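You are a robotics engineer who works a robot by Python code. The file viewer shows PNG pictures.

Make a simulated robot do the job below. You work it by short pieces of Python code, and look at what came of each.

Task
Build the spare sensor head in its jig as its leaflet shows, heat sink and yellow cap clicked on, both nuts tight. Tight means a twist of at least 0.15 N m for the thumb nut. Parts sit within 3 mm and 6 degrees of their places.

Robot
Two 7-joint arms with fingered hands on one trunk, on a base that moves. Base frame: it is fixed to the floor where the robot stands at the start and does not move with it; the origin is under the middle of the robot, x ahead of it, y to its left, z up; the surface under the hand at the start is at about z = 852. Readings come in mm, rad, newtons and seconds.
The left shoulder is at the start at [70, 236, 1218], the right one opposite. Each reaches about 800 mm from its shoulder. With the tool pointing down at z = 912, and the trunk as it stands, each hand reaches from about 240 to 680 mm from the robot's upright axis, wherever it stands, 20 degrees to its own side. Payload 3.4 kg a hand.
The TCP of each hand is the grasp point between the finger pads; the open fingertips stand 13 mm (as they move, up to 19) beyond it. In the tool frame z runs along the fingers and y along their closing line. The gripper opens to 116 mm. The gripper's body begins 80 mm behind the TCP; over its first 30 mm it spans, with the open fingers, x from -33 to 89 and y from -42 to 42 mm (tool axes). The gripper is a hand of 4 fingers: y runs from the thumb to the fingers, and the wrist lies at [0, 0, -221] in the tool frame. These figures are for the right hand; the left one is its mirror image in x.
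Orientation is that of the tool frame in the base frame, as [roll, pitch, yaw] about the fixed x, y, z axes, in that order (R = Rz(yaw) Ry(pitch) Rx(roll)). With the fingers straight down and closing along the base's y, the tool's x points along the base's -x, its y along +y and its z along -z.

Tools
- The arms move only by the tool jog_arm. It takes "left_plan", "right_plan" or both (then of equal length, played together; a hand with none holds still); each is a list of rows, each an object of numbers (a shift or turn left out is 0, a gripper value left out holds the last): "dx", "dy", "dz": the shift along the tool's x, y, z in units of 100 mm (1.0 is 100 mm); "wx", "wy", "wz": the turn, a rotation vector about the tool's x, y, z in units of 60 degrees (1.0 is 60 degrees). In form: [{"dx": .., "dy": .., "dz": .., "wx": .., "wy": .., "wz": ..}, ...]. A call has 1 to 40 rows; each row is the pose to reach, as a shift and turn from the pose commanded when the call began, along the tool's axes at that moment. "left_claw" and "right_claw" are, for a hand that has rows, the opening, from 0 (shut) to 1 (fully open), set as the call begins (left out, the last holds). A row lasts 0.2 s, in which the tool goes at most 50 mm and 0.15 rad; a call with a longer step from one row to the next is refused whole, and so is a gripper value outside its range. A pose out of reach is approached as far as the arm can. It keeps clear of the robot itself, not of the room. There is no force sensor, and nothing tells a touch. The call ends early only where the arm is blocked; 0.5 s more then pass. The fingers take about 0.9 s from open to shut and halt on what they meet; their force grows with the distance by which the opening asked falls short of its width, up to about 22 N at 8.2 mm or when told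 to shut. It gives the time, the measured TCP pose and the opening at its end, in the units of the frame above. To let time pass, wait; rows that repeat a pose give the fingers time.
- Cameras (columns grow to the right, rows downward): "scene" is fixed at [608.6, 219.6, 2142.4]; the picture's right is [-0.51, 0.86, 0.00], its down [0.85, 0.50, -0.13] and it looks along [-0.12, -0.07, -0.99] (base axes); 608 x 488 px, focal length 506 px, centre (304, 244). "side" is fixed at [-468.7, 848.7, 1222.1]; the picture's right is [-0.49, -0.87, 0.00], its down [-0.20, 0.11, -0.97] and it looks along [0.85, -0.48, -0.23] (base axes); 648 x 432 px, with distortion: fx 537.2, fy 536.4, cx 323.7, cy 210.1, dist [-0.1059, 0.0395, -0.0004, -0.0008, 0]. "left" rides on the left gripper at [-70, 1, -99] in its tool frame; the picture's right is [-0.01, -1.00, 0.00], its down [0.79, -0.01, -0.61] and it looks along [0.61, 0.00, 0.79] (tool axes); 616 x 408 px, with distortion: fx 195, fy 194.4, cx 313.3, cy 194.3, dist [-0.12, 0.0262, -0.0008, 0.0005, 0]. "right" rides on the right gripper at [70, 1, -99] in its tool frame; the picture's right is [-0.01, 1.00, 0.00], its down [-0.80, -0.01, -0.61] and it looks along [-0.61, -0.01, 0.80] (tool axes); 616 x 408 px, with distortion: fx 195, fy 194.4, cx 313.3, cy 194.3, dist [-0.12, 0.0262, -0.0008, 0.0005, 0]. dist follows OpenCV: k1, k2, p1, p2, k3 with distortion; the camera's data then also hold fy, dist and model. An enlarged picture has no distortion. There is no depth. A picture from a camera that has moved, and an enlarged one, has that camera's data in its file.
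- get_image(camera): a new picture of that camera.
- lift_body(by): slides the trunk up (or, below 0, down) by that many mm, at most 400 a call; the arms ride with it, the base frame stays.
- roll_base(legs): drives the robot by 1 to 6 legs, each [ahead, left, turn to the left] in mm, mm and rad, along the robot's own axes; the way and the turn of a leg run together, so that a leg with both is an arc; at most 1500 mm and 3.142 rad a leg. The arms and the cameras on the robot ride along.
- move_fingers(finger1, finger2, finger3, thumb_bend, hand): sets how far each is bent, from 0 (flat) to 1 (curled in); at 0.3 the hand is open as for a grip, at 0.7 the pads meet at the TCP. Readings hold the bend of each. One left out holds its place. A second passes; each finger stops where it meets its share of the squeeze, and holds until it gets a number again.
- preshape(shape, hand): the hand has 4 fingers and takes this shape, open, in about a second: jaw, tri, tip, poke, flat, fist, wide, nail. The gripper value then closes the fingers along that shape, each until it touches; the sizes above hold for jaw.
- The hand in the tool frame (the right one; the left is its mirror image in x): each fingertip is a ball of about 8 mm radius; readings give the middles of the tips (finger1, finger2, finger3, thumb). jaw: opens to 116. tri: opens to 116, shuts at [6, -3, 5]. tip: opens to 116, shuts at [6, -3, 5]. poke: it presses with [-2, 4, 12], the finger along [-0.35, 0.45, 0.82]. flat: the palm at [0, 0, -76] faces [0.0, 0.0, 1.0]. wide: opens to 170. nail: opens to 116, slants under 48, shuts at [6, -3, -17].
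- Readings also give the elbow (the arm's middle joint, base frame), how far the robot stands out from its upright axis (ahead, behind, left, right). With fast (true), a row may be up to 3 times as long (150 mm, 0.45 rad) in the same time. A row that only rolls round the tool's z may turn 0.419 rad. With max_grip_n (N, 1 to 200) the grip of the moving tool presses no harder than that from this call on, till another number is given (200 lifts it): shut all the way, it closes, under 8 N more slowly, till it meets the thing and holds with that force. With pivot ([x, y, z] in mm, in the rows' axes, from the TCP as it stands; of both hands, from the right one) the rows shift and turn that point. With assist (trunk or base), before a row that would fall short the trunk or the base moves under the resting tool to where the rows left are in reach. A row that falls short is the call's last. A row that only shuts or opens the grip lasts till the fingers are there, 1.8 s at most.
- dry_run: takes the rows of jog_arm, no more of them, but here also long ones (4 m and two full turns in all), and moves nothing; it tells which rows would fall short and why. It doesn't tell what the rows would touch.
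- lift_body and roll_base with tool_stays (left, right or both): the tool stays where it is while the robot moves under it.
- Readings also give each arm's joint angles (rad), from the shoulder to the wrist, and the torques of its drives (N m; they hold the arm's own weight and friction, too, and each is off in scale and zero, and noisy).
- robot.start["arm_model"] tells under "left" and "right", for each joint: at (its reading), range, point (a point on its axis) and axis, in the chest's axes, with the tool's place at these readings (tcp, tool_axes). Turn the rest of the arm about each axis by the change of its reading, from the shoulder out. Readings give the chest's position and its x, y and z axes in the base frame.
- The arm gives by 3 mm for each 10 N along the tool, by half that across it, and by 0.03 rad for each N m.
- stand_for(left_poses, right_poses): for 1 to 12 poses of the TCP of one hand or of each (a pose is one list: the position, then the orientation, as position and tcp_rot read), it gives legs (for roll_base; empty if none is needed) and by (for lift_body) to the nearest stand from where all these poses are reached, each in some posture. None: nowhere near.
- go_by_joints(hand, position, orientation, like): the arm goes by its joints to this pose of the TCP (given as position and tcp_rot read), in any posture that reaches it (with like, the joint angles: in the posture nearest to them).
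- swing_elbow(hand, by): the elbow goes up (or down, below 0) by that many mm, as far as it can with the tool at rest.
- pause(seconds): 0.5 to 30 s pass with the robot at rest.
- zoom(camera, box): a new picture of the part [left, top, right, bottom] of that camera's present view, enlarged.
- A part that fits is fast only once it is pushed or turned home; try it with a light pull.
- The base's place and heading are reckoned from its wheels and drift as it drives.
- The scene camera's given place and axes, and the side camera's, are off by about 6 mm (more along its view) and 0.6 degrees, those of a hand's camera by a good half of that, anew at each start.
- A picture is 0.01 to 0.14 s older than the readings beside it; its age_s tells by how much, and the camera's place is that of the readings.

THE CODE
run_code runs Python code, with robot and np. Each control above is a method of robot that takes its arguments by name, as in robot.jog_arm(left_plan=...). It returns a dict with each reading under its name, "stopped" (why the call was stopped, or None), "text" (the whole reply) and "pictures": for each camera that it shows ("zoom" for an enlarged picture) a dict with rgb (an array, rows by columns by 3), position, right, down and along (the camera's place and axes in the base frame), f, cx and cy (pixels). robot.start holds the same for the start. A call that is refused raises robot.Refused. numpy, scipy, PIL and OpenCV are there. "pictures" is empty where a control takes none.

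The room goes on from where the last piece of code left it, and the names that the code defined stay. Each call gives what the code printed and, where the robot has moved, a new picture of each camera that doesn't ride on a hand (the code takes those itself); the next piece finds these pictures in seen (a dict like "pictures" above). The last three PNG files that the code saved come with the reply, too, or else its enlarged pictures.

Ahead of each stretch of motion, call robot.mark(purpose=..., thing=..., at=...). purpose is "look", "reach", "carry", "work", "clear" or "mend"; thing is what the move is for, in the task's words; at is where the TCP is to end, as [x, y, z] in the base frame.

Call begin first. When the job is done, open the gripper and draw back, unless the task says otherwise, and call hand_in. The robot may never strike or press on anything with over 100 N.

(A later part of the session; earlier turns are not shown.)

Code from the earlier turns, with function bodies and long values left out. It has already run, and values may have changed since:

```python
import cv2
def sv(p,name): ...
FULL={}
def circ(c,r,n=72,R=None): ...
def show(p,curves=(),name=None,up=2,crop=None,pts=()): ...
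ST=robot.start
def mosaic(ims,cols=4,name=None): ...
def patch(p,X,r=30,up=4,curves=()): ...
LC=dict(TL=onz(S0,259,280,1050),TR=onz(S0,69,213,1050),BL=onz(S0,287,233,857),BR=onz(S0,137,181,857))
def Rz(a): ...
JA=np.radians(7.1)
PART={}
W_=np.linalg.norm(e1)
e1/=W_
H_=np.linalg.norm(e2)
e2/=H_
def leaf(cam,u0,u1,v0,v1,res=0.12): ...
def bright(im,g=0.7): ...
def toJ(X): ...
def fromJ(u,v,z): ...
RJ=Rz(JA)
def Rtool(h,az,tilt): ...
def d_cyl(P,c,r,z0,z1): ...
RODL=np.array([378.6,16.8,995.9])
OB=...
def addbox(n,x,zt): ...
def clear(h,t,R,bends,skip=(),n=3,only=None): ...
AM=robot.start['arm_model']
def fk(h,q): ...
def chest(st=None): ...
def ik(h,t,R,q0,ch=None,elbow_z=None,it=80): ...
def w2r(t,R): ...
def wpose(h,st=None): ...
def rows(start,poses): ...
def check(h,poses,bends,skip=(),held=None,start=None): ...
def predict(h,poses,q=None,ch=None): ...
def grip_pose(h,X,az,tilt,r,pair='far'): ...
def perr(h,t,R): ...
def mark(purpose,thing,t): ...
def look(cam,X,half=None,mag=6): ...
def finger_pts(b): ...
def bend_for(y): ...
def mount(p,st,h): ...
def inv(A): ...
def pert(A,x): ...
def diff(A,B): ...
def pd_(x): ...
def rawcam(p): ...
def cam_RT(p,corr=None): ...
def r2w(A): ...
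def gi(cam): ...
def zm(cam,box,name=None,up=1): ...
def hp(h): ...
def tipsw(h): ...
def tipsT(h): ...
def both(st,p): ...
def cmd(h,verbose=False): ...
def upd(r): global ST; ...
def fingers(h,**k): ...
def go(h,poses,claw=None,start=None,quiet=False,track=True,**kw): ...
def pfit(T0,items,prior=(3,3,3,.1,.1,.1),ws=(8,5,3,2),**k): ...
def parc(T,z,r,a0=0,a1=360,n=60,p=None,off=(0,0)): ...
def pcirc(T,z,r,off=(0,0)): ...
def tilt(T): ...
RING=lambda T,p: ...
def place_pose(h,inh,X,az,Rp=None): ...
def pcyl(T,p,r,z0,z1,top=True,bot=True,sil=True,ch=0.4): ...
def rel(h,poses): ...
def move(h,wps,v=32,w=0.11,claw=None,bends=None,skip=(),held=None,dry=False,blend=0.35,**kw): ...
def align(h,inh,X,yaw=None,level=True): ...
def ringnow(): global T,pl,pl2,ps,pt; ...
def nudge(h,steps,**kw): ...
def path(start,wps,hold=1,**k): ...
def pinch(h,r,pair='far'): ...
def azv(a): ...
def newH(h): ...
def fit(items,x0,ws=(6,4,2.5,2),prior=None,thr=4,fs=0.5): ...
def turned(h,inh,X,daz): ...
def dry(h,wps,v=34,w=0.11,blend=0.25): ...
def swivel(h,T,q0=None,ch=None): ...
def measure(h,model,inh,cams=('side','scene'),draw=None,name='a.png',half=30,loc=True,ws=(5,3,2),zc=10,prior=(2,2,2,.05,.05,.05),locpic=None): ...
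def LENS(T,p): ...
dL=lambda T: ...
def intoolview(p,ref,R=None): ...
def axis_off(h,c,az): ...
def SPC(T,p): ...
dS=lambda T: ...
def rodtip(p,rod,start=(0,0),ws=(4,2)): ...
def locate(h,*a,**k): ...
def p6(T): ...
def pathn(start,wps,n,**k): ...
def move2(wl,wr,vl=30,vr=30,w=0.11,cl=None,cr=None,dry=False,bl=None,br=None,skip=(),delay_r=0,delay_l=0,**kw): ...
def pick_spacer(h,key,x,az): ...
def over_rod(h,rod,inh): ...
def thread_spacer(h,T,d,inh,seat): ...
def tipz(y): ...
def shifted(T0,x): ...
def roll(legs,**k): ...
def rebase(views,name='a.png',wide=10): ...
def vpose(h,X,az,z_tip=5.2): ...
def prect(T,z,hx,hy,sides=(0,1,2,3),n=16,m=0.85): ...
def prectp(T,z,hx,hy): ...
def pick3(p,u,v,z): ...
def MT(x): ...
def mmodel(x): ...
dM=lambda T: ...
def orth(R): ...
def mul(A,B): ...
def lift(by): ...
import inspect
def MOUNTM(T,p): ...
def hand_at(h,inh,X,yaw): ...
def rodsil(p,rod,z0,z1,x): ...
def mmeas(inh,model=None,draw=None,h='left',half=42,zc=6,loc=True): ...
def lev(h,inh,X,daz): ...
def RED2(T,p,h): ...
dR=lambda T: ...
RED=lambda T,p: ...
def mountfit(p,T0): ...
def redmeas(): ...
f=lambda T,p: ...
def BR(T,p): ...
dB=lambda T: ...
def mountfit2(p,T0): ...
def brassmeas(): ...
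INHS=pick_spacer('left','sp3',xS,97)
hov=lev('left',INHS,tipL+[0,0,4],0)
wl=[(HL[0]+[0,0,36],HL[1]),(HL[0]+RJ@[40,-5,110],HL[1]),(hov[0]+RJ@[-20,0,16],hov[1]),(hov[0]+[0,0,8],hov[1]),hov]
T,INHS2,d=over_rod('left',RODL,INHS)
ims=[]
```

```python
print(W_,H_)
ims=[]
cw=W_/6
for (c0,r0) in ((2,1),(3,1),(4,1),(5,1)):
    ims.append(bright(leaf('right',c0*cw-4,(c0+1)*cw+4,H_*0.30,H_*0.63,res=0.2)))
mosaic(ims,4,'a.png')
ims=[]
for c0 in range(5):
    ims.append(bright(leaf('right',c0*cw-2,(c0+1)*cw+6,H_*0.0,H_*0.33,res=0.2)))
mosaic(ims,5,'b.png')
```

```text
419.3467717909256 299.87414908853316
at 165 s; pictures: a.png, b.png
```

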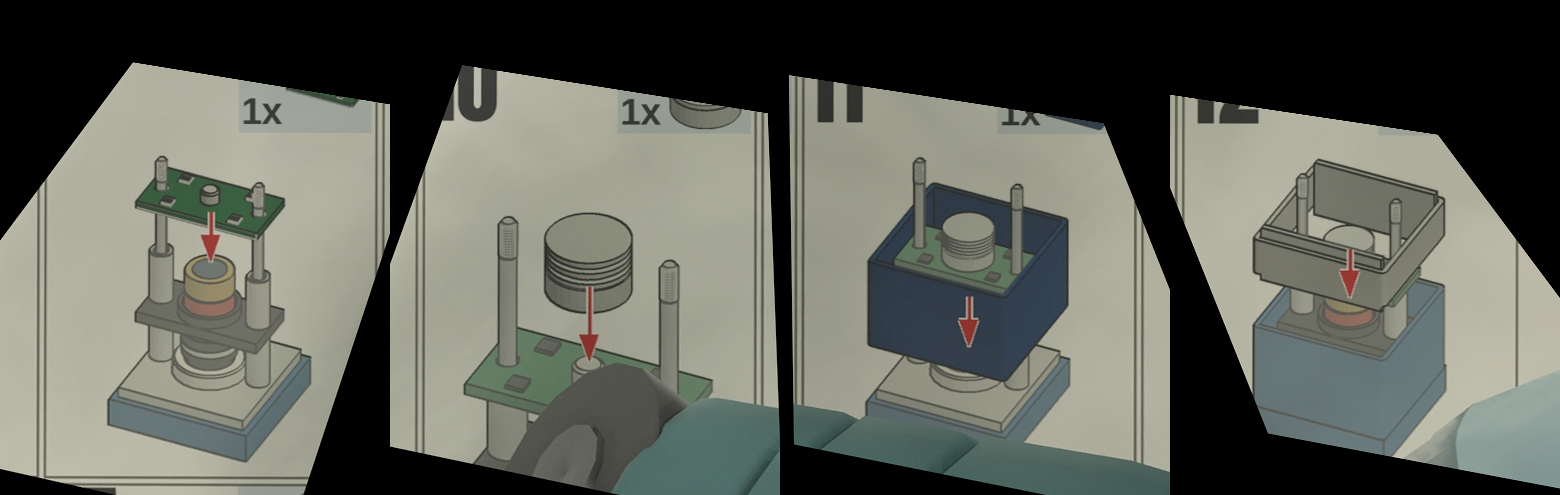

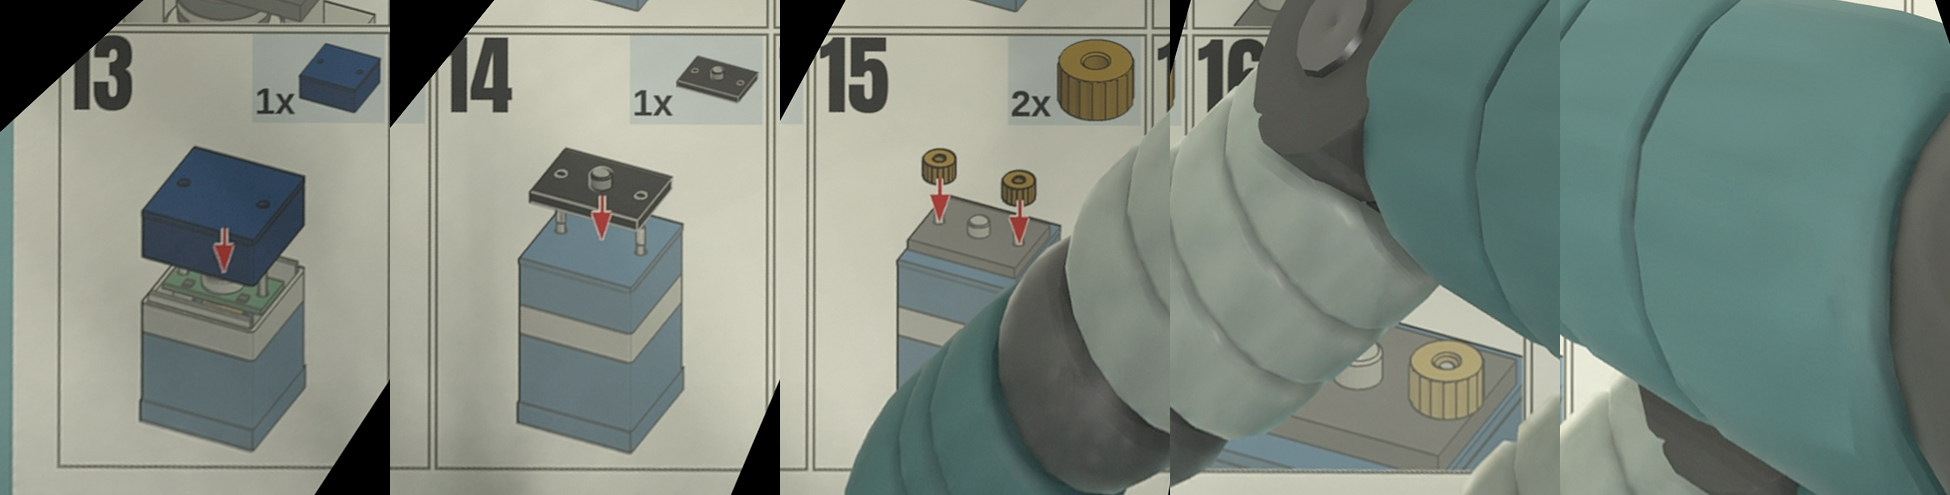

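```python
mark('reach','circuit board',np.r_[PART['pcb'][:2],850])
r=upd(robot.preshape(shape='nail',hand='right'))
print(ST['right_fingertips'],ST['right_bend'],ST['right_grip_width'])
print(r['text'][:1500])
gi('right'); sv(cv2.resize(FULL['right']['rgb'],None,fx=2,fy=2),'a.png')
ps=look('side',hp('right')[0]+[0,0,40]); sv(bright(ps['rgb']),'b.png')
```

```text
[[19.1, 64.8, 4.8], [-19.3, 64.4, 4.9], [-19.5, -64.6, 4.9], [18.2, -66.0, 3.7]] [0.31, 0.31, 0.31, 0.31] 114.1
time_s: 165.7
left_position: [380.3, 3.2, 949.9]
left_tcp_rot: [3.139, 0.7, 1.818]
left_grip_width: 59.5
left_shape: fingers
left_bend: [0.5, 0.52, 0.52, 0.5]
left_fingertips: [[-18.2, 36.7, 5.2], [19.4, 33.9, 5.4], [19.2, -33.6, 4.9], [-17.9, -37.3, 5.3]]
left_joint angles: [-0.454, 0.464, -0.614, 2.131, -2.613, 0.935, -2.32]
left_joint torques: [0.42, 0.25, 0.2, 4.94, 0.36, -0.45, -0.04]
left_elbow: [119.9, 345.1, 1170.9]
right_position: [396.5, -155.8, 1023.6]
right_tcp_rot: [-3.139, -0.699, 1.571]
right_grip_width: 114.1
right_shape: nail
right_bend: [0.31, 0.31, 0.31, 0.31]
right_fingertips: [[19.1, 64.8, 4.8], [-19.3, 64.4, 4.9], [-19.5, -64.6, 4.9], [18.2, -66.0, 3.7]]
right_joint angles: [0.387, 1.464, -1.237, 2.306, -1.588, 0.555, -2.635]
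right_joint torques: [3.89, 7.2, 3.35, 4.15, 0.14, -0.26, -0.04]
right_elbow: [243.6, -507.1, 1357.5]
trunk travel left (down, up): [-914.0, 26.0]
robot x, y, heading: [142.4, 0.2, 0.003]
stands out: [329.0, 263.0, 415.0, 572.0]
chest position: [143.7, -0.9, 1407.1]
chest axes: [[1.0, 0.004, -0.0007], [-0.004, 1.0, 0.0007], [0.0007, -0.0007, 1.0]]
at 166 s; pictures: scene, side, a.png, b.png
```

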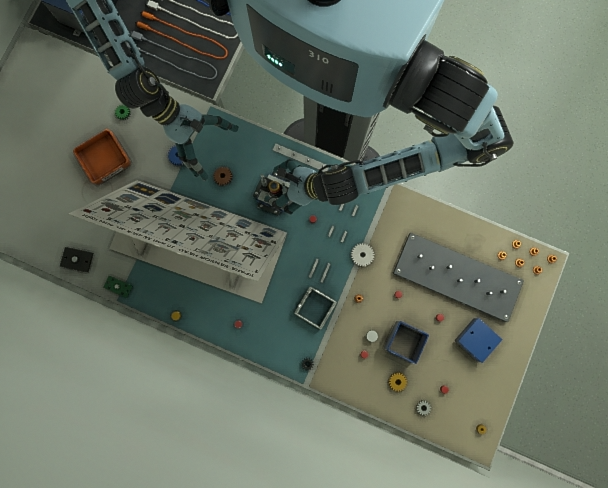

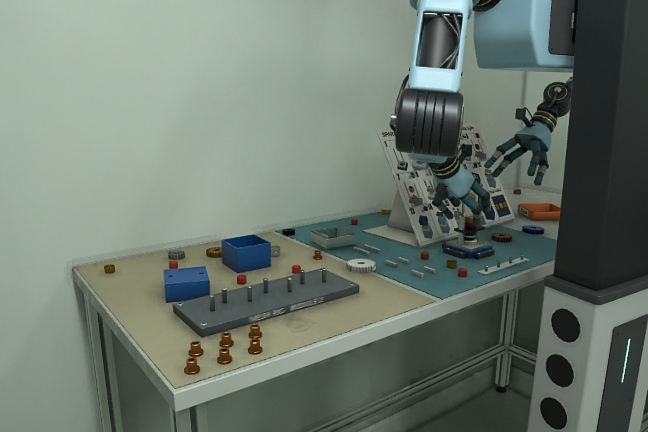

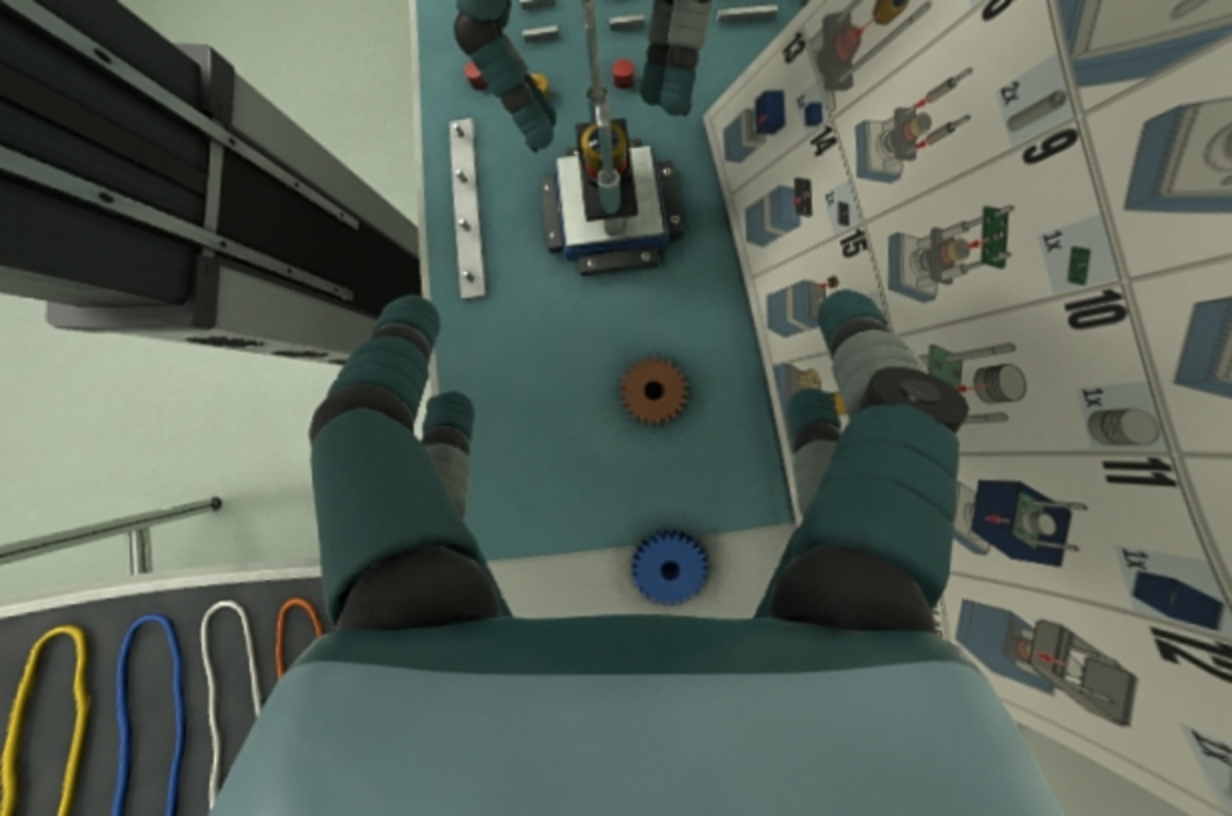

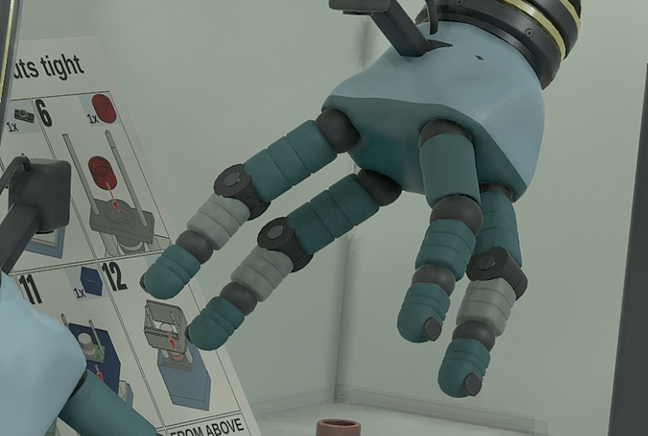

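```python
SK=PART['sink']
for az in (60,80,100,120,140,160,180):
    R=Rtool('left',az,0); g=(np.r_[SK[:2],864]-R@np.array([19,0,6.5]),R)
    print(az,clear('left',*g,[.52]*4,skip=('table','sink'),n=3))
print(toJ([142,0,0]),chest(),AM['right']['range'])
def armclear(pts,names=('leaflet','wall','stand','strut')):
    out=[]
    P=np.array([r2w((p,np.eye(3)))[0] for p in pts])
    for (a,b,r) in ((P[1],P[3],55),(P[3],P[5],45)):
        L=a+(b-a)*np.linspace(0,1,30)[:,None]
        out.append(min((round(float(OB[k](L).min()-r)),k) for k in names))
    return out
PC=PART['pcb']
for cz in (1300,1330,1360):
  ch=(chest()[0]+[98,0,cz-1407],chest()[1])
  for az in (-90,0):
    R=Rtool('right',az,0); g=(np.r_[PC[:2],846]-R@np.array([19,0,0]),R)
    for ez in (-120,-60,0):
        q,e,pts=ik('right',*w2r(*g),[0.9,0.6,-1.4,1.0,-1.7,1.0,-2.3 if az==-90 else -1],ch,elbow_z=cz+ez)
        print(cz,az,ez,q.round(2),round(e,1),toJ(pts[3]).round(0),armclear(pts))
```

```text
60 [(7.3, 'tube', [19.0, -52.0, -41.0]), (9.5, 'o4', [19.0, 35.0, 2.0]), (37.1, 'o11', [-19.0, -35.0, 2.0])]
80 [(0.2, 'o4', [19.0, 35.0, 2.0]), (23.6, 'tube', [19.0, -52.0, -41.0]), (26.7, 'o11', [-19.0, -39.0, -7.0])]
100 [(0.7, 'o4', [19.0, 35.0, 2.0]), (27.5, 'o11', [-19.0, -41.0, -13.0]), (30.1, 'tube', [19.0, 34.0, 5.0])]
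120 [(-2.1, 'o4', [-19.0, 35.0, 2.0]), (17.9, 'tube', [19.0, 39.0, -7.0]), (39.6, 'o11', [-19.0, -42.0, -16.0])]
140 [(-8.7, 'o4', [-19.0, 34.0, 5.0]), (3.5, 'tube', [19.0, 43.0, -19.0]), (39.9, 'o11', [19.0, -43.0, -19.0])]
160 [(-11.4, 'tube', [19.0, 46.0, -25.0]), (3.1, 'o4', [-19.0, 34.0, 5.0]), (46.7, 'o11', [19.0, -42.0, -16.0])]
180 [(-14.7, 'tube', [19.0, 47.0, -28.0]), (18.9, 'o4', [-19.0, -34.0, 5.0]), (41.3, 'o9', [-19.0, 40.0, -10.0])]
[-236.91   40.09    0.  ] (array([ 143.7,   -0.9, 1407.1]), array([[ 1., -0.,  0.],
       [ 0.,  1., -0.],
       [-0.,  0.,  1.]])) [[-1.15192, 2.96706], [-0.40143, 2.56563], [-2.56563, 2.56563], [0.03491, 2.51327], [-2.86234, 2.86234], [-2.00713, 2.00713], [-3.00197, 3.00197]]
1300 -90 -120 [ 1.06  0.51 -1.42  0.93 -1.87  1.22 -2.82] 0.0 [ 108. -352. 1180.] [(108, 'leaflet'), (-47, 'leaflet')]
1300 -90 -60 [ 1.4   0.44 -2.18  0.93 -1.26  0.94 -2.82] 0.0 [ 139. -342. 1240.] [(116, 'leaflet'), (-20, 'leaflet')]
1300 -90 0 [ 1.66  0.22 -2.55  1.   -0.51  0.74 -2.98] 166.5 [ 165. -294. 1300.] [(146, 'leaflet'), (-8, 'wall')]
1300 0 -120 [ 1.08  0.39 -1.42  0.77 -1.86  1.22  1.85] 0.0 [ 125. -322. 1180.] [(92, 'leaflet'), (-42, 'leaflet')]
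1300 0 -60 [ 1.42  0.28 -2.35  0.77 -1.02  0.92  1.81] 0.0 [ 154. -305. 1240.] [(103, 'leaflet'), (-9, 'leaflet')]
1300 0 0 [ 1.66  0.13 -2.55  0.93 -0.37  0.76  1.61] 205.5 [ 171. -270. 1300.] [(143, 'leaflet'), (-20, 'wall')]
1330 -90 -120 [ 1.09  0.44 -1.61  0.79 -1.72  1.1  -2.87] 0.0 [ 119. -335. 1210.] [(113, 'leaflet'), (-35, 'leaflet')]
1330 -90 -60 [ 1.43  0.25 -2.55  0.79 -0.75  0.78 -2.98] 29.8 [ 156. -301. 1269.] [(125, 'leaflet'), (0, 'leaflet')]
1330 -90 0 [ 1.65  0.14 -2.55  0.94 -0.2   0.79 -2.98] 273.6 [ 170. -272. 1328.] [(169, 'leaflet'), (-18, 'wall')]
1330 0 -120 [ 1.12  0.29 -1.67  0.58 -1.63  1.09  1.77] 0.0 [ 135. -297. 1210.] [(97, 'leaflet'), (-26, 'leaflet')]
1330 0 -60 [ 1.43  0.12 -2.55  0.65 -0.46  0.83  1.61] 120.8 [ 164. -265. 1267.] [(117, 'leaflet'), (-21, 'wall')]
1330 0 0 [ 1.66  0.09 -2.55  0.93 -0.17  0.74  1.5 ] 282.3 [ 173. -258. 1331.] [(170, 'leaflet'), (-19, 'wall')]
1360 -90 -120 [ 1.15  0.3  -1.98  0.57 -1.34  0.95 -2.98] 0.0 [ 133. -302. 1240.] [(117, 'leaflet'), (-21, 'leaflet')]
1360 -90 -60 [ 1.4   0.1  -2.55  0.59 -0.19  0.89 -2.98] 224.7 [ 163. -261. 1291.] [(138, 'leaflet'), (-24, 'wall')]
1360 -90 0 [ 1.64  0.07 -2.55  0.85  0.06  0.92 -2.98] 377.3 [ 174. -252. 1356.] [(193, 'leaflet'), (-29, 'wall')]
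1360 0 -120 [ 1.16  0.03 -2.55  0.22 -0.49  0.95  1.51] 62.1 [ 142. -238. 1229.] [(101, 'leaflet'), (-11, 'wall')]
1360 0 -60 [ 1.41  0.06 -2.55  0.58 -0.15  0.84  1.48] 231.4 [ 166. -248. 1293.] [(138, 'leaflet'), (-28, 'wall')]
1360 0 0 [ 1.66  0.05 -2.55  0.94  0.01  0.72  1.39] 350.6 [ 174. -248. 1361.] [(197, 'leaflet'), (-16, 'wall')]
at 166 s; pictures: none, as the robot has not moved
```

```python
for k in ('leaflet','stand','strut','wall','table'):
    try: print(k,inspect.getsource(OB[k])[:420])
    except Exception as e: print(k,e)
print({k:toJ(v).round(0) for k,v in LC.items()})
gi('scene'); gi('side')
a=zm('scene',[130,0,430,240]); b=zm('side',[420,180,648,432])
sv(bright(a['rgb']),'a.png'); sv(bright(b['rgb']),'b.png'); ZA=a; ZB=b
gi('left'); sv(cv2.resize(bright(FULL['left']['rgb']),None,fx=2,fy=2),'c.png')
```

```text
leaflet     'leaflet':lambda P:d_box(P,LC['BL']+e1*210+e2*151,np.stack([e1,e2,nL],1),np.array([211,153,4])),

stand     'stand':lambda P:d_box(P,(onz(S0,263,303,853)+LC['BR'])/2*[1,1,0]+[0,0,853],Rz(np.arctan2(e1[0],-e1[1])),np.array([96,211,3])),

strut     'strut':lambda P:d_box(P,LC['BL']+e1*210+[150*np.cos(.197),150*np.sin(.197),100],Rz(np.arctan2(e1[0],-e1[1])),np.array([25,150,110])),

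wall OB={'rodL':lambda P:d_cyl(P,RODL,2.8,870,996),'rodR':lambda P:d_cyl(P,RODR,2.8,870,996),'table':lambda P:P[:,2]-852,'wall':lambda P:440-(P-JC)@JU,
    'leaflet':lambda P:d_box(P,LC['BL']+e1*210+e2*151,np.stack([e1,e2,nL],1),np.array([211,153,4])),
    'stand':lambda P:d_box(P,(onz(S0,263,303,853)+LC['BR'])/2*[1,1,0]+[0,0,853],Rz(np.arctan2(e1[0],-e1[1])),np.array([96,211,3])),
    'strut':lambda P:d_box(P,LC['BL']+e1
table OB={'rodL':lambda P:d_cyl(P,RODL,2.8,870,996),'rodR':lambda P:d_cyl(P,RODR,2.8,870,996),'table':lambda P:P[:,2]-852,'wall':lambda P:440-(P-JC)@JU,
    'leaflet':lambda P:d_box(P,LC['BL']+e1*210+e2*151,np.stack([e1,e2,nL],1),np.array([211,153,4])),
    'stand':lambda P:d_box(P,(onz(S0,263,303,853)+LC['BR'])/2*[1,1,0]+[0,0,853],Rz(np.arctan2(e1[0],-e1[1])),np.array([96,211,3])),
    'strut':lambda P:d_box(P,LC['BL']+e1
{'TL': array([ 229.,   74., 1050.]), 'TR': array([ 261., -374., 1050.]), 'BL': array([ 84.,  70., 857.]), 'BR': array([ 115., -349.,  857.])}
at 166 s; pictures: a.png, b.png, c.png
```

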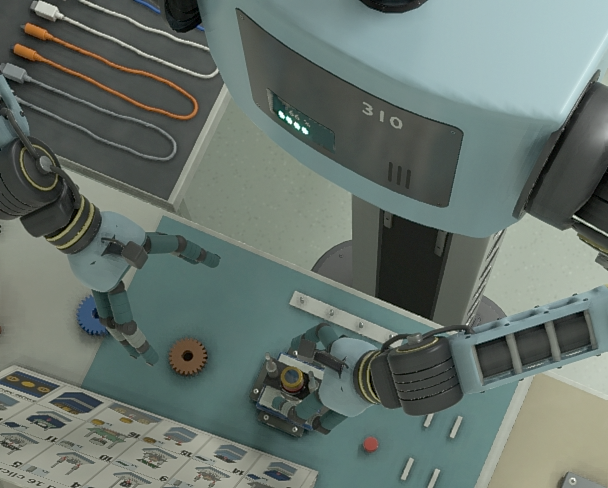

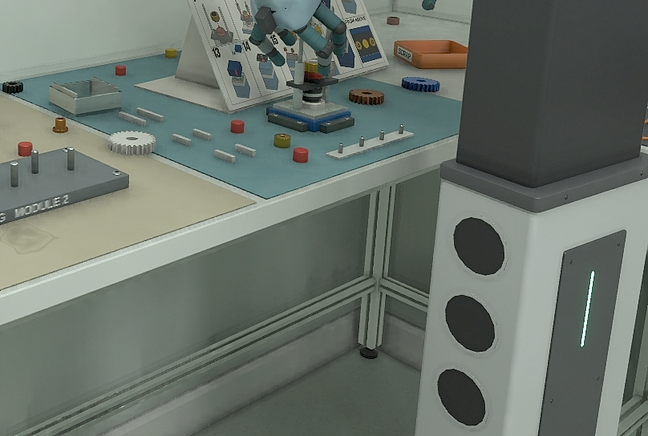

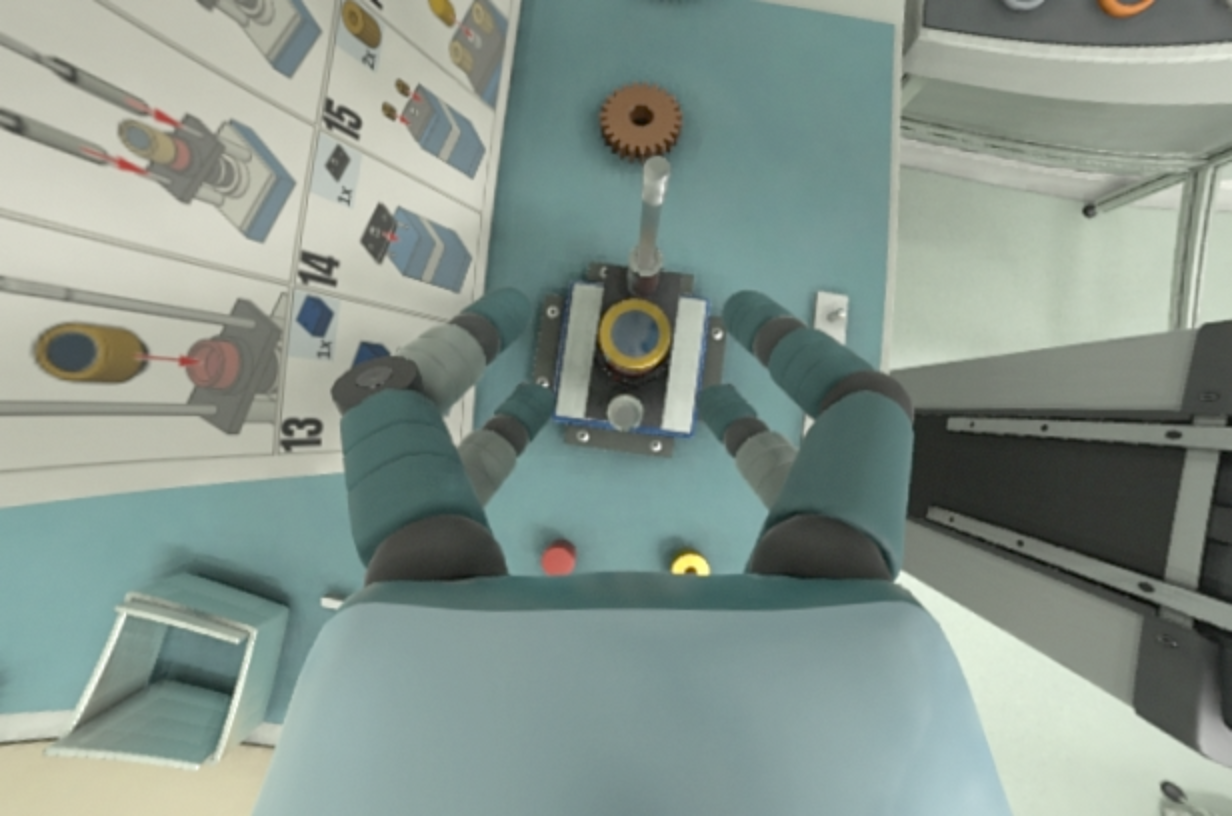

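```python
TLc=LC['BL']+e2*302; TRc=LC['BL']+e1*420+e2*302
print(toJ(TLc),toJ(TRc))
ims=[]
for cam in ('scene','side'):
    for X in (TLc,TRc):
        p=look(cam,X); ims.append(bright(patch(p,X,r=100,up=2,curves=[X])))
mosaic(ims,4,'a.png')
def chest_at(u,v,hd,cz):
    # robot-frame chest for a base at jig (u,v) with jig heading hd (deg)
    t,R=w2r(fromJ(u,v,cz),Rz(JA+np.radians(hd))); return t,R
def scan(g,stands,seeds,h='right',ezs=(-160,-120,-80,-40,0),names=('leaflet','wall','stand','strut')):
    lo,hi=np.array(AM[h]['range']).T
    for s in stands:
        ch=chest_at(*s); out=[]
        for ez in ezs:
            for sd in seeds:
                q,e,pts=ik(h,*w2r(*g),sd,ch,elbow_z=s[3]+ez,it=50)
                if e<0.5:
                    cl=armclear(pts,names); out.append((ez,q.round(2).tolist(),toJ(pts[3]).round(0).tolist(),cl[1],round(float(np.minimum(q-lo,hi-q).min()),2))); break
        for o in out: print(s,o)
R=Rtool('right',-90,0); g=(np.r_[PC[:2],846]-RJ@[20,0,0]-R@np.array([19,0,0]),R)
scan(g,[(-170,25,15,cz) for cz in (1310,1350,1390)],[[0.9,0.6,-1.4,1.0,-1.7,1.0,-2.3]])
```

```text
[ 234.21   80.59 1118.85] [ 264.72 -338.3  1118.85]
(-170, 25, 15, 1310) (-160, [0.28, 0.93, -0.47, 1.36, -2.16, 1.35, -2.78], [83.0, -371.0, 1150.0], (-45, 'leaflet'), 0.22)
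(-170, 25, 15, 1310) (-120, [0.51, 1.09, -0.9, 1.36, -1.94, 1.19, -2.69], [103.0, -386.0, 1190.0], (-46, 'leaflet'), 0.31)
(-170, 25, 15, 1310) (-80, [0.93, 1.16, -1.49, 1.36, -1.73, 1.02, -2.64], [126.0, -388.0, 1230.0], (-33, 'leaflet'), 0.36)
(-170, 25, 15, 1310) (-40, [1.4, 1.1, -2.16, 1.36, -1.48, 0.83, -2.63], [153.0, -375.0, 1270.0], (-15, 'leaflet'), 0.37)
(-170, 25, 15, 1350) (-160, [0.37, 0.92, -0.68, 1.22, -2.1, 1.2, -2.79], [95.0, -362.0, 1190.0], (-48, 'leaflet'), 0.21)
(-170, 25, 15, 1350) (-120, [0.67, 1.04, -1.2, 1.22, -1.85, 1.03, -2.71], [120.0, -372.0, 1230.0], (-34, 'leaflet'), 0.29)
(-170, 25, 15, 1350) (-80, [1.1, 1.05, -1.86, 1.22, -1.57, 0.84, -2.68], [150.0, -366.0, 1270.0], (-16, 'leaflet'), 0.33)
(-170, 25, 15, 1350) (-40, [1.48, 0.89, -2.53, 1.22, -1.14, 0.61, -2.75], [186.0, -335.0, 1310.0], (3, 'leaflet'), 0.04)
(-170, 25, 15, 1390) (-160, [0.51, 0.88, -0.94, 1.04, -1.99, 1.04, -2.82], [113.0, -347.0, 1230.0], (-35, 'leaflet'), 0.19)
(-170, 25, 15, 1390) (-120, [0.86, 0.95, -1.59, 1.04, -1.64, 0.85, -2.76], [144.0, -348.0, 1270.0], (-17, 'leaflet'), 0.25)
(-170, 25, 15, 1390) (-80, [1.26, 0.84, -2.36, 1.04, -1.13, 0.61, -2.82], [183.0, -322.0, 1310.0], (2, 'leaflet'), 0.18)
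at 166 s; pictures: a.png
```

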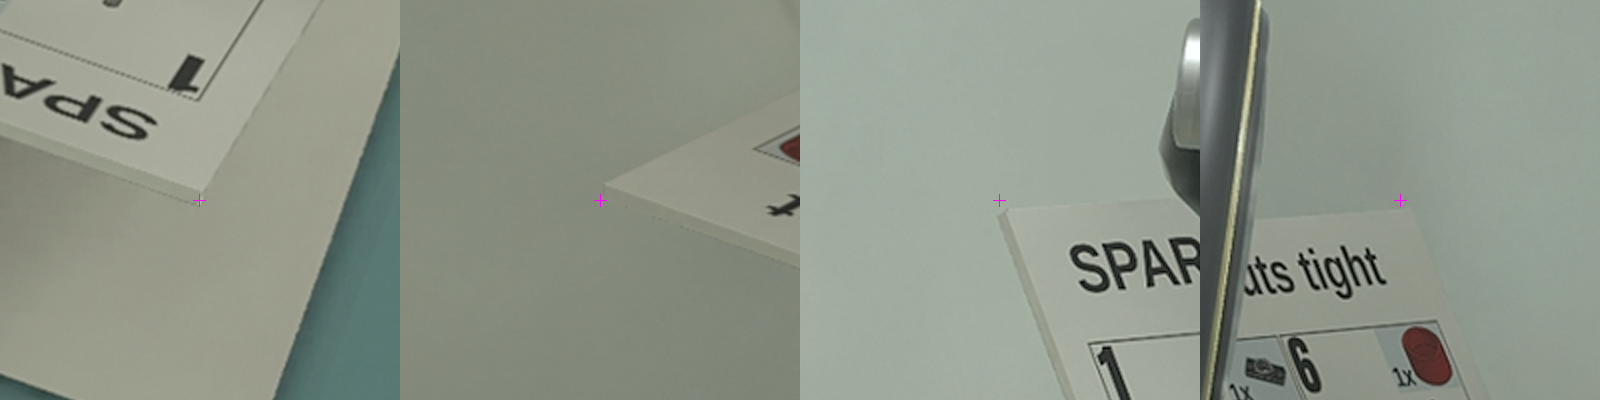

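```python
def base_now():
    b=np.array(ST['robot x, y, heading']); return r2w((np.array([b[0],b[1],0.]),Rz(b[2])))
def stand(u,v,hd): return (np.r_[fromJ(u,v,0)[:2],0],Rz(JA+np.radians(hd)))
def before(T,B1): return mul(base_now(),mul(inv(B1),T))
B1=stand(-172,25,15)
Rs=Rtool('left',68,0); gK=(np.r_[SK[:2],864.5]-Rs@np.array([19,0,6.5]),Rs)
print(clear('left',*gK,[.56]*4,skip=('table','sink'),n=3))
L1=before((gK[0]+[0,0,110],Rs),B1); R1=before((fromJ(355,-291,1150),Rtool('right',-90,0)),B1)
print(toJ(L1[0]),toJ(R1[0]))
HL=hp('left'); HR=hp('right')
wl=[(HL[0]+azv(92)*55+[0,0,20],HL[1]),(fromJ(70,160,985),Rtool('left',80,25)),L1]
wr=[(fromJ(70,-300,1090),Rtool('right',-105,20)),R1]
move2(wl,wr,vl=32,vr=32,dry=True,bl=[.5,.52,.52,.5],br=[.5]*4,skip=('table',))
```

```text
[(8.4, 'o4', [19.0, 31.0, -1.0]), (14.0, 'tube', [19.0, -49.0, -39.0]), (32.7, 'o11', [-19.0, -33.0, -4.0])]
[260.52 192.62 981.  ] [ 133.72 -451.14 1150.  ]
L clear [(19.0, 'sp3', 0, [19.0, 34.0, 5.0]), (20.2, 'brass', 0, [19.0, -34.0, 5.0]), (21.5, 'mount', 0, [19.0, -34.0, 5.0])]
R clear [(96.4, 'leaflet', 9, [19.0, 37.0, 5.0]), (102.3, 'rodR', 0, [19.0, -37.0, 5.0]), (115.8, 'strut', 8, [19.0, 37.0, 5.0])]
17 hands apart 144 every row is in reach
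left fingertips at the last pose, as now bent (base frame): [[636.0, 176.0, 977.0], [656.0, 208.0, 977.0], [602.0, 249.0, 977.0], [577.0, 221.0, 977.0]]
right fingertips at the last pose, as now bent (base frame): [[640.0, -437.0, 1146.0], [629.0, -474.0, 1146.0], [504.0, -441.0, 1146.0], [513.0, -404.0, 1147.0]]
left [ 1.03  0.76 -1.47  1.53 -1.96  1.29 -2.98] 0.7 elbow [  66.  407. 1298.]
right [ 0.81  1.41 -0.84  1.76 -1.68  1.57 -2.57] 0.0 elbow [-170. -479. 1376.]
at 166 s; pictures: scene, side
```

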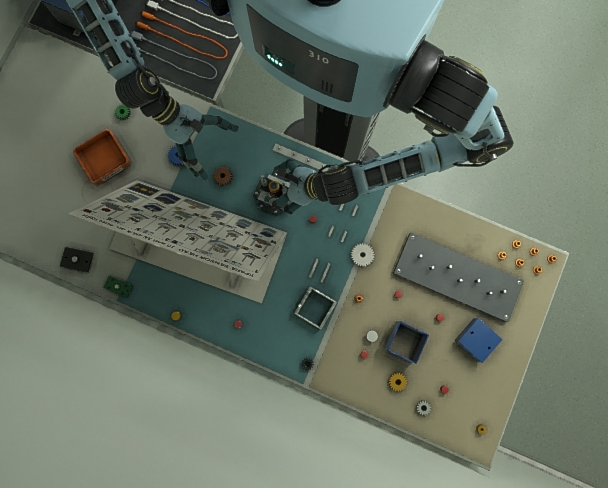

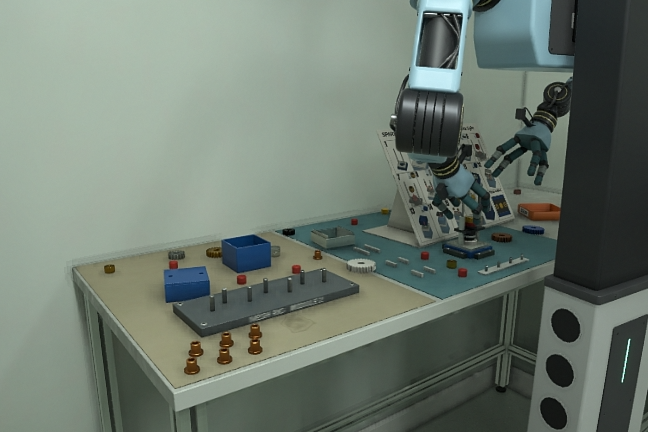

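```python
for az in (95,102,108,114,120):
    Rs=Rtool('left',az,0); g=(np.r_[SK[:2],864.5]-Rs@np.array([19,0,6.5]),Rs)
    print(az,clear('left',*g,[.575]*4,skip=('table','sink'),n=3))
Rs=Rtool('left',110,0); gK=(np.r_[SK[:2],864.5]-Rs@np.array([19,0,6.5]),Rs)
L1=before((gK[0]+[0,0,110],Rs),B1)
wl=[(HL[0]+azv(92)*55+[0,0,20],HL[1]),(fromJ(70,160,985),Rtool('left',92,25)),L1]
move2(wl,wr,vl=32,vr=32,dry=True,bl=[.5,.52,.52,.5],br=[.5]*4,skip=('table',))
```

```text
95 [(6.0, 'o4', [19.0, 29.0, -1.0]), (30.8, 'o11', [-19.0, -36.0, -15.0]), (31.1, 'tube', [19.0, 26.0, 5.0])]
102 [(7.2, 'o4', [19.0, 29.0, -1.0]), (27.8, 'tube', [19.0, 29.0, -1.0]), (33.2, 'o11', [-19.0, -38.0, -18.0])]
108 [(8.9, 'o4', [19.0, 29.0, -1.0]), (24.5, 'tube', [19.0, 32.0, -6.0]), (36.1, 'o11', [-19.0, -39.0, -21.0])]
114 [(7.6, 'o4', [-19.0, 29.0, -1.0]), (21.0, 'tube', [19.0, 35.0, -12.0]), (39.8, 'o11', [-19.0, -39.0, -21.0])]
120 [(3.1, 'o4', [-19.0, 29.0, -1.0]), (17.1, 'tube', [19.0, 38.0, -18.0]), (43.9, 'o11', [-19.0, -41.0, -24.0])]
L clear [(19.0, 'sp3', 0, [19.0, 34.0, 5.0]), (20.1, 'leaflet', 12, [-89.0, -12.0, -126.0]), (20.3, 'brass', 0, [19.0, -34.0, 5.0])]
R clear [(96.4, 'leaflet', 9, [19.0, 37.0, 5.0]), (102.3, 'rodR', 0, [19.0, -37.0, 5.0]), (115.8, 'strut', 8, [19.0, 37.0, 5.0])]
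16 hands apart 145 every row is in reach
left fingertips at the last pose, as now bent (base frame): [[669.0, 194.0, 977.0], [663.0, 232.0, 977.0], [595.0, 226.0, 977.0], [595.0, 189.0, 977.0]]
right fingertips at the last pose, as now bent (base frame): [[640.0, -437.0, 1146.0], [629.0, -474.0, 1146.0], [504.0, -441.0, 1146.0], [513.0, -404.0, 1147.0]]
left [ 0.54  0.49 -0.68  1.46 -2.45  1.64 -2.53] 0.0 elbow [  19.  356. 1205.]
right [ 0.81  1.41 -0.84  1.76 -1.68  1.57 -2.57] 0.0 elbow [-170. -479. 1376.]
at 166 s; pictures: scene, side
```

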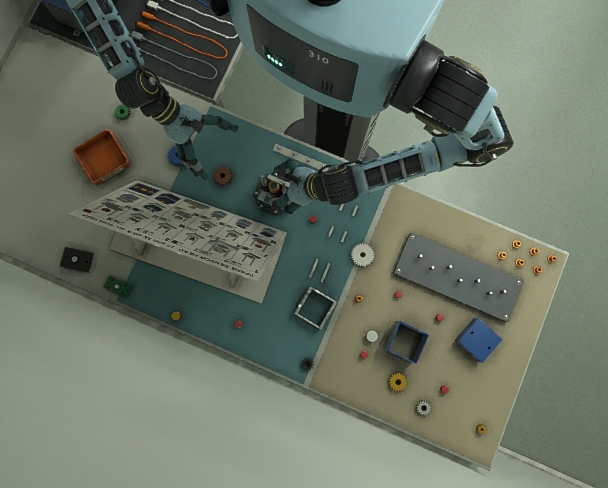

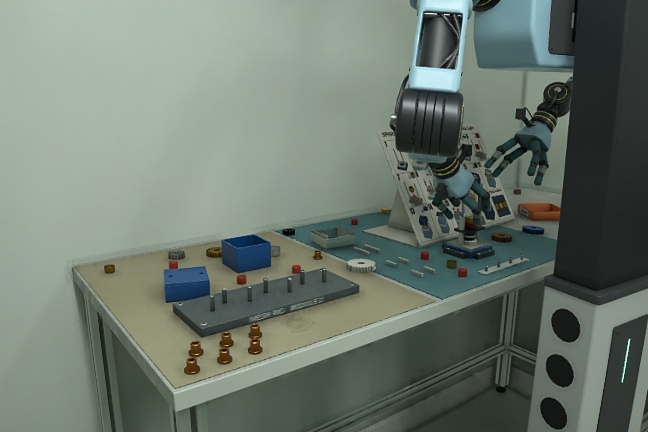

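```python
L1=(L1[0]+RJ@[0,22,0],L1[1])
wl=[(HL[0]+azv(92)*55+[0,0,20],HL[1]),(fromJ(70,190,985),Rtool('left',92,25)),L1]
print(check('left',path(HL,wl),[.575]*4,skip=('table',),start=HL)[:4])
move2(wl,wr,vl=32,vr=32,cl=0.32,cr=0.38)
print(ST['right_fingertips'],ST['right_bend'],ST['left_fingertips'],ST['left_shape'])
gi('right'); sv(cv2.resize(FULL['right']['rgb'],None,fx=2,fy=2),'a.png')
ps=look('side',hp('right')[0]+[0,0,40]); sv(cv2.resize(bright(ps['rgb']),None,fx=2,fy=2,interpolation=cv2.INTER_CUBIC),'b.png')
pr=look('right',hp('right')[0]+hp('right')[1]@[10,0,-15],half=50); show(pr,name='c.png');
```

```text
[(11.0, 'sp3', 0, [19.0, 26.0, 5.0]), (13.8, 'rodL', 2, [-19.0, -26.0, 5.0]), (14.7, 'brass', 0, [19.0, -26.0, 5.0]), (16.8, 'red', 0, [19.0, -26.0, 5.0])]
left 17 rows t=170.1 at [273.83 210.46 981.73] err [ 0.52 -0.65 -1.07] mm [ 0.11  0.15 -0.09] deg grip 37.4 elbow [  17.  376. 1207.] chest 1406.3 q [ 0.53  0.55 -0.67  1.5  -2.42  1.63 -2.54]
right 17 rows t=170.1 at [ 134.97 -450.08 1150.19] err [1.15 0.92 0.44] mm [0.04 0.07 0.15] deg grip 44.2 elbow [-169. -474. 1374.] chest 1406.3 q [ 0.79  1.42 -0.82  1.76 -1.68  1.57 -2.58]
[[18.9, 27.8, -13.4], [-18.7, 27.5, -14.7], [-18.3, -26.7, -16.4], [18.8, -26.6, -13.8]] [0.59, 0.59, 0.59, 0.48] [[-18.6, 27.1, 4.5], [18.9, 26.8, 4.0], [19.3, -25.8, 3.6], [-17.9, -26.5, 5.5]] jaw
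at 170 s; pictures: scene, side, a.png, b.png, c.png
```

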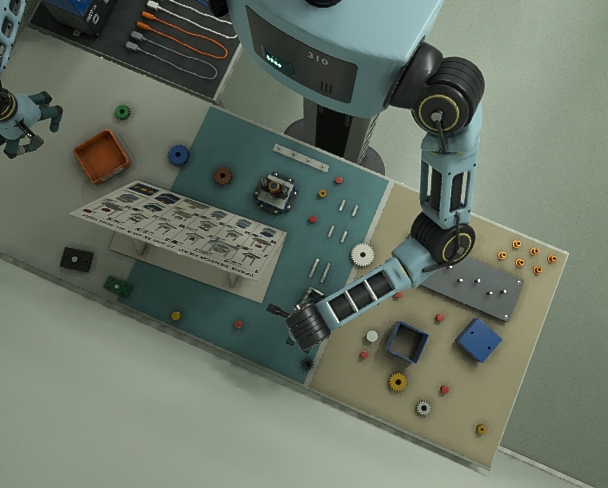

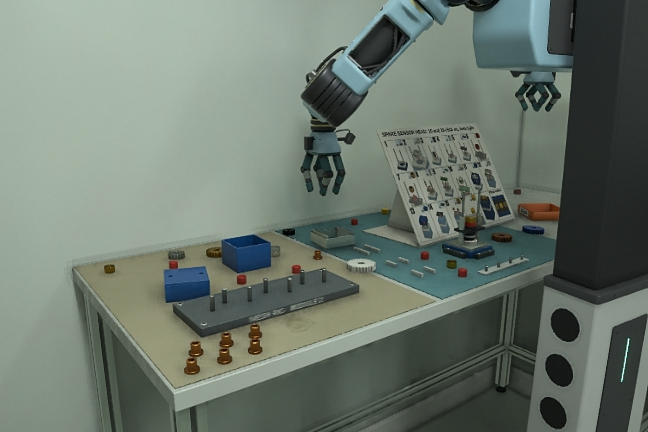

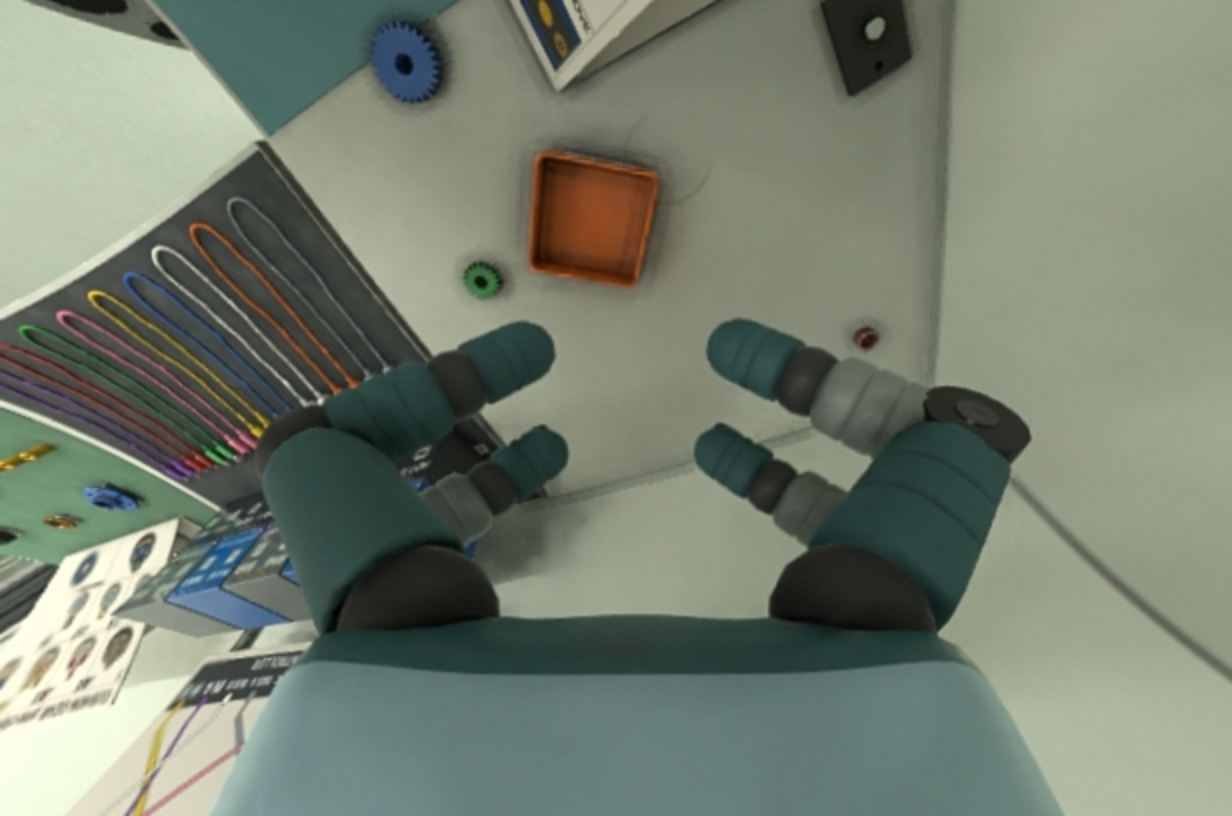

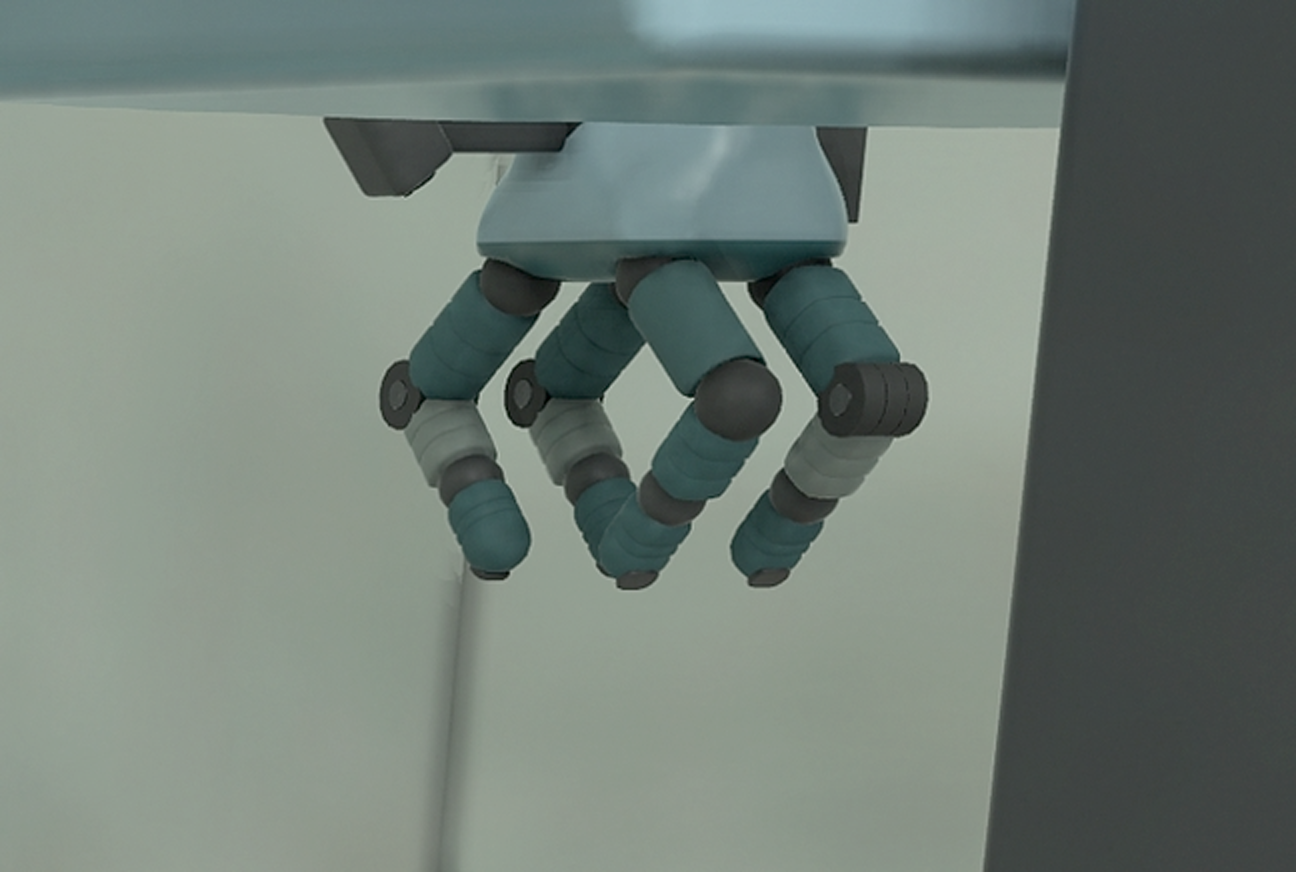

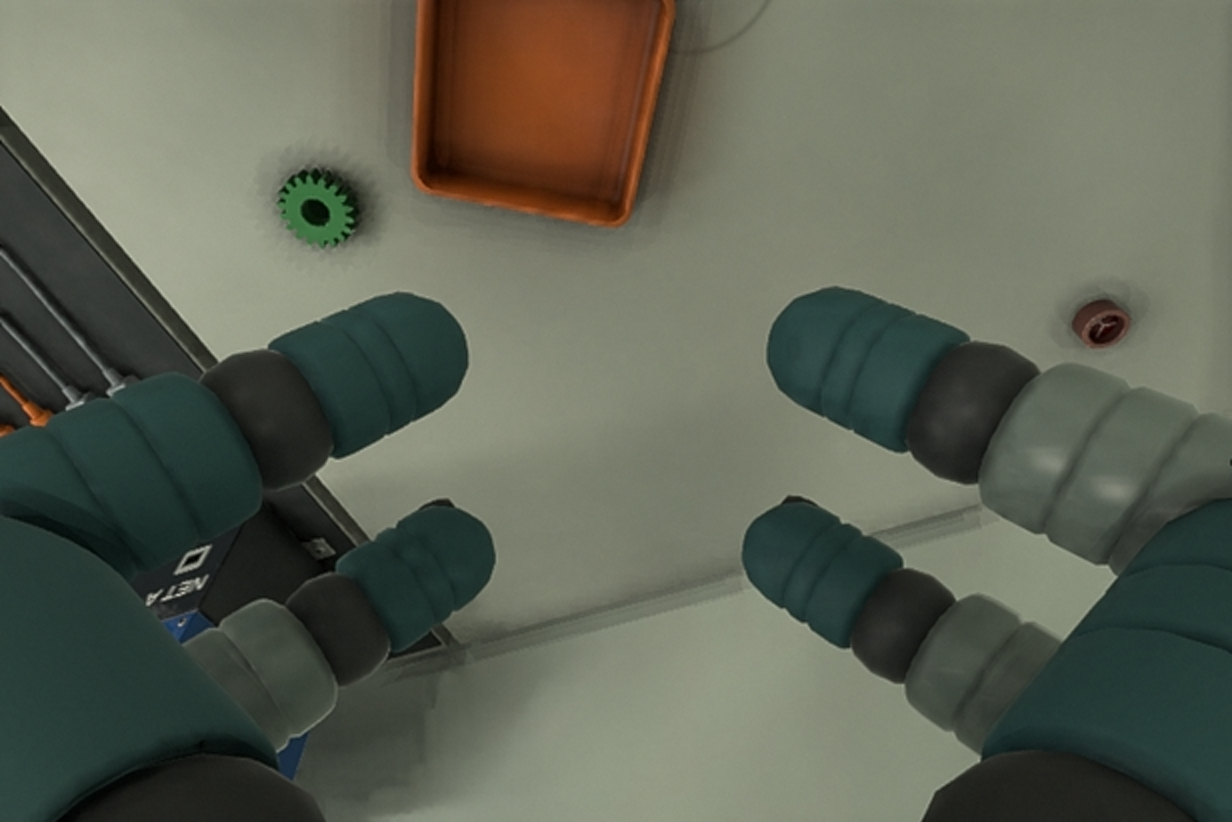

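```python
Bn=base_now()
def bpts(P,B=Bn): return np.array(P,float)@B[1].T+B[0]
col=lambda z,x0=-42,x1=-263,y=115:bpts([[x0,y,z],[x0,-y,z],[x1,-y,z],[x1,y,z],[x0,y,z]])
gi('side'); gi('scene')
ps=look('side',bpts([-100,100,850]),mag=3); pc=look('scene',bpts([-42,0,800]),mag=4)
edge=np.array([fromJ(-158,v,852) for v in (-300,400)])
cur=[col(852),col(900),edge,circ(bpts([0,0,100]),263),np.array([fromJ(-160,-240,852),fromJ(-500,-240,852)])]
mosaic([bright(show(ps,cur,up=1)),bright(show(pc,cur,up=1))],2,'a.png')
pr=FULL['right']; pw=look('right',fromJ(440,-900,1000),half=330); ps2=look('side',fromJ(440,-900,950),mag=5)
wl_=[np.array([fromJ(440,v,852) for v in np.linspace(-300,-1000,20)])]
show(pw,wl_,name='b.png'); sv(bright(show(ps2,wl_)),'c.png')
```

```text
at 170 s; pictures: a.png, b.png, c.png
```

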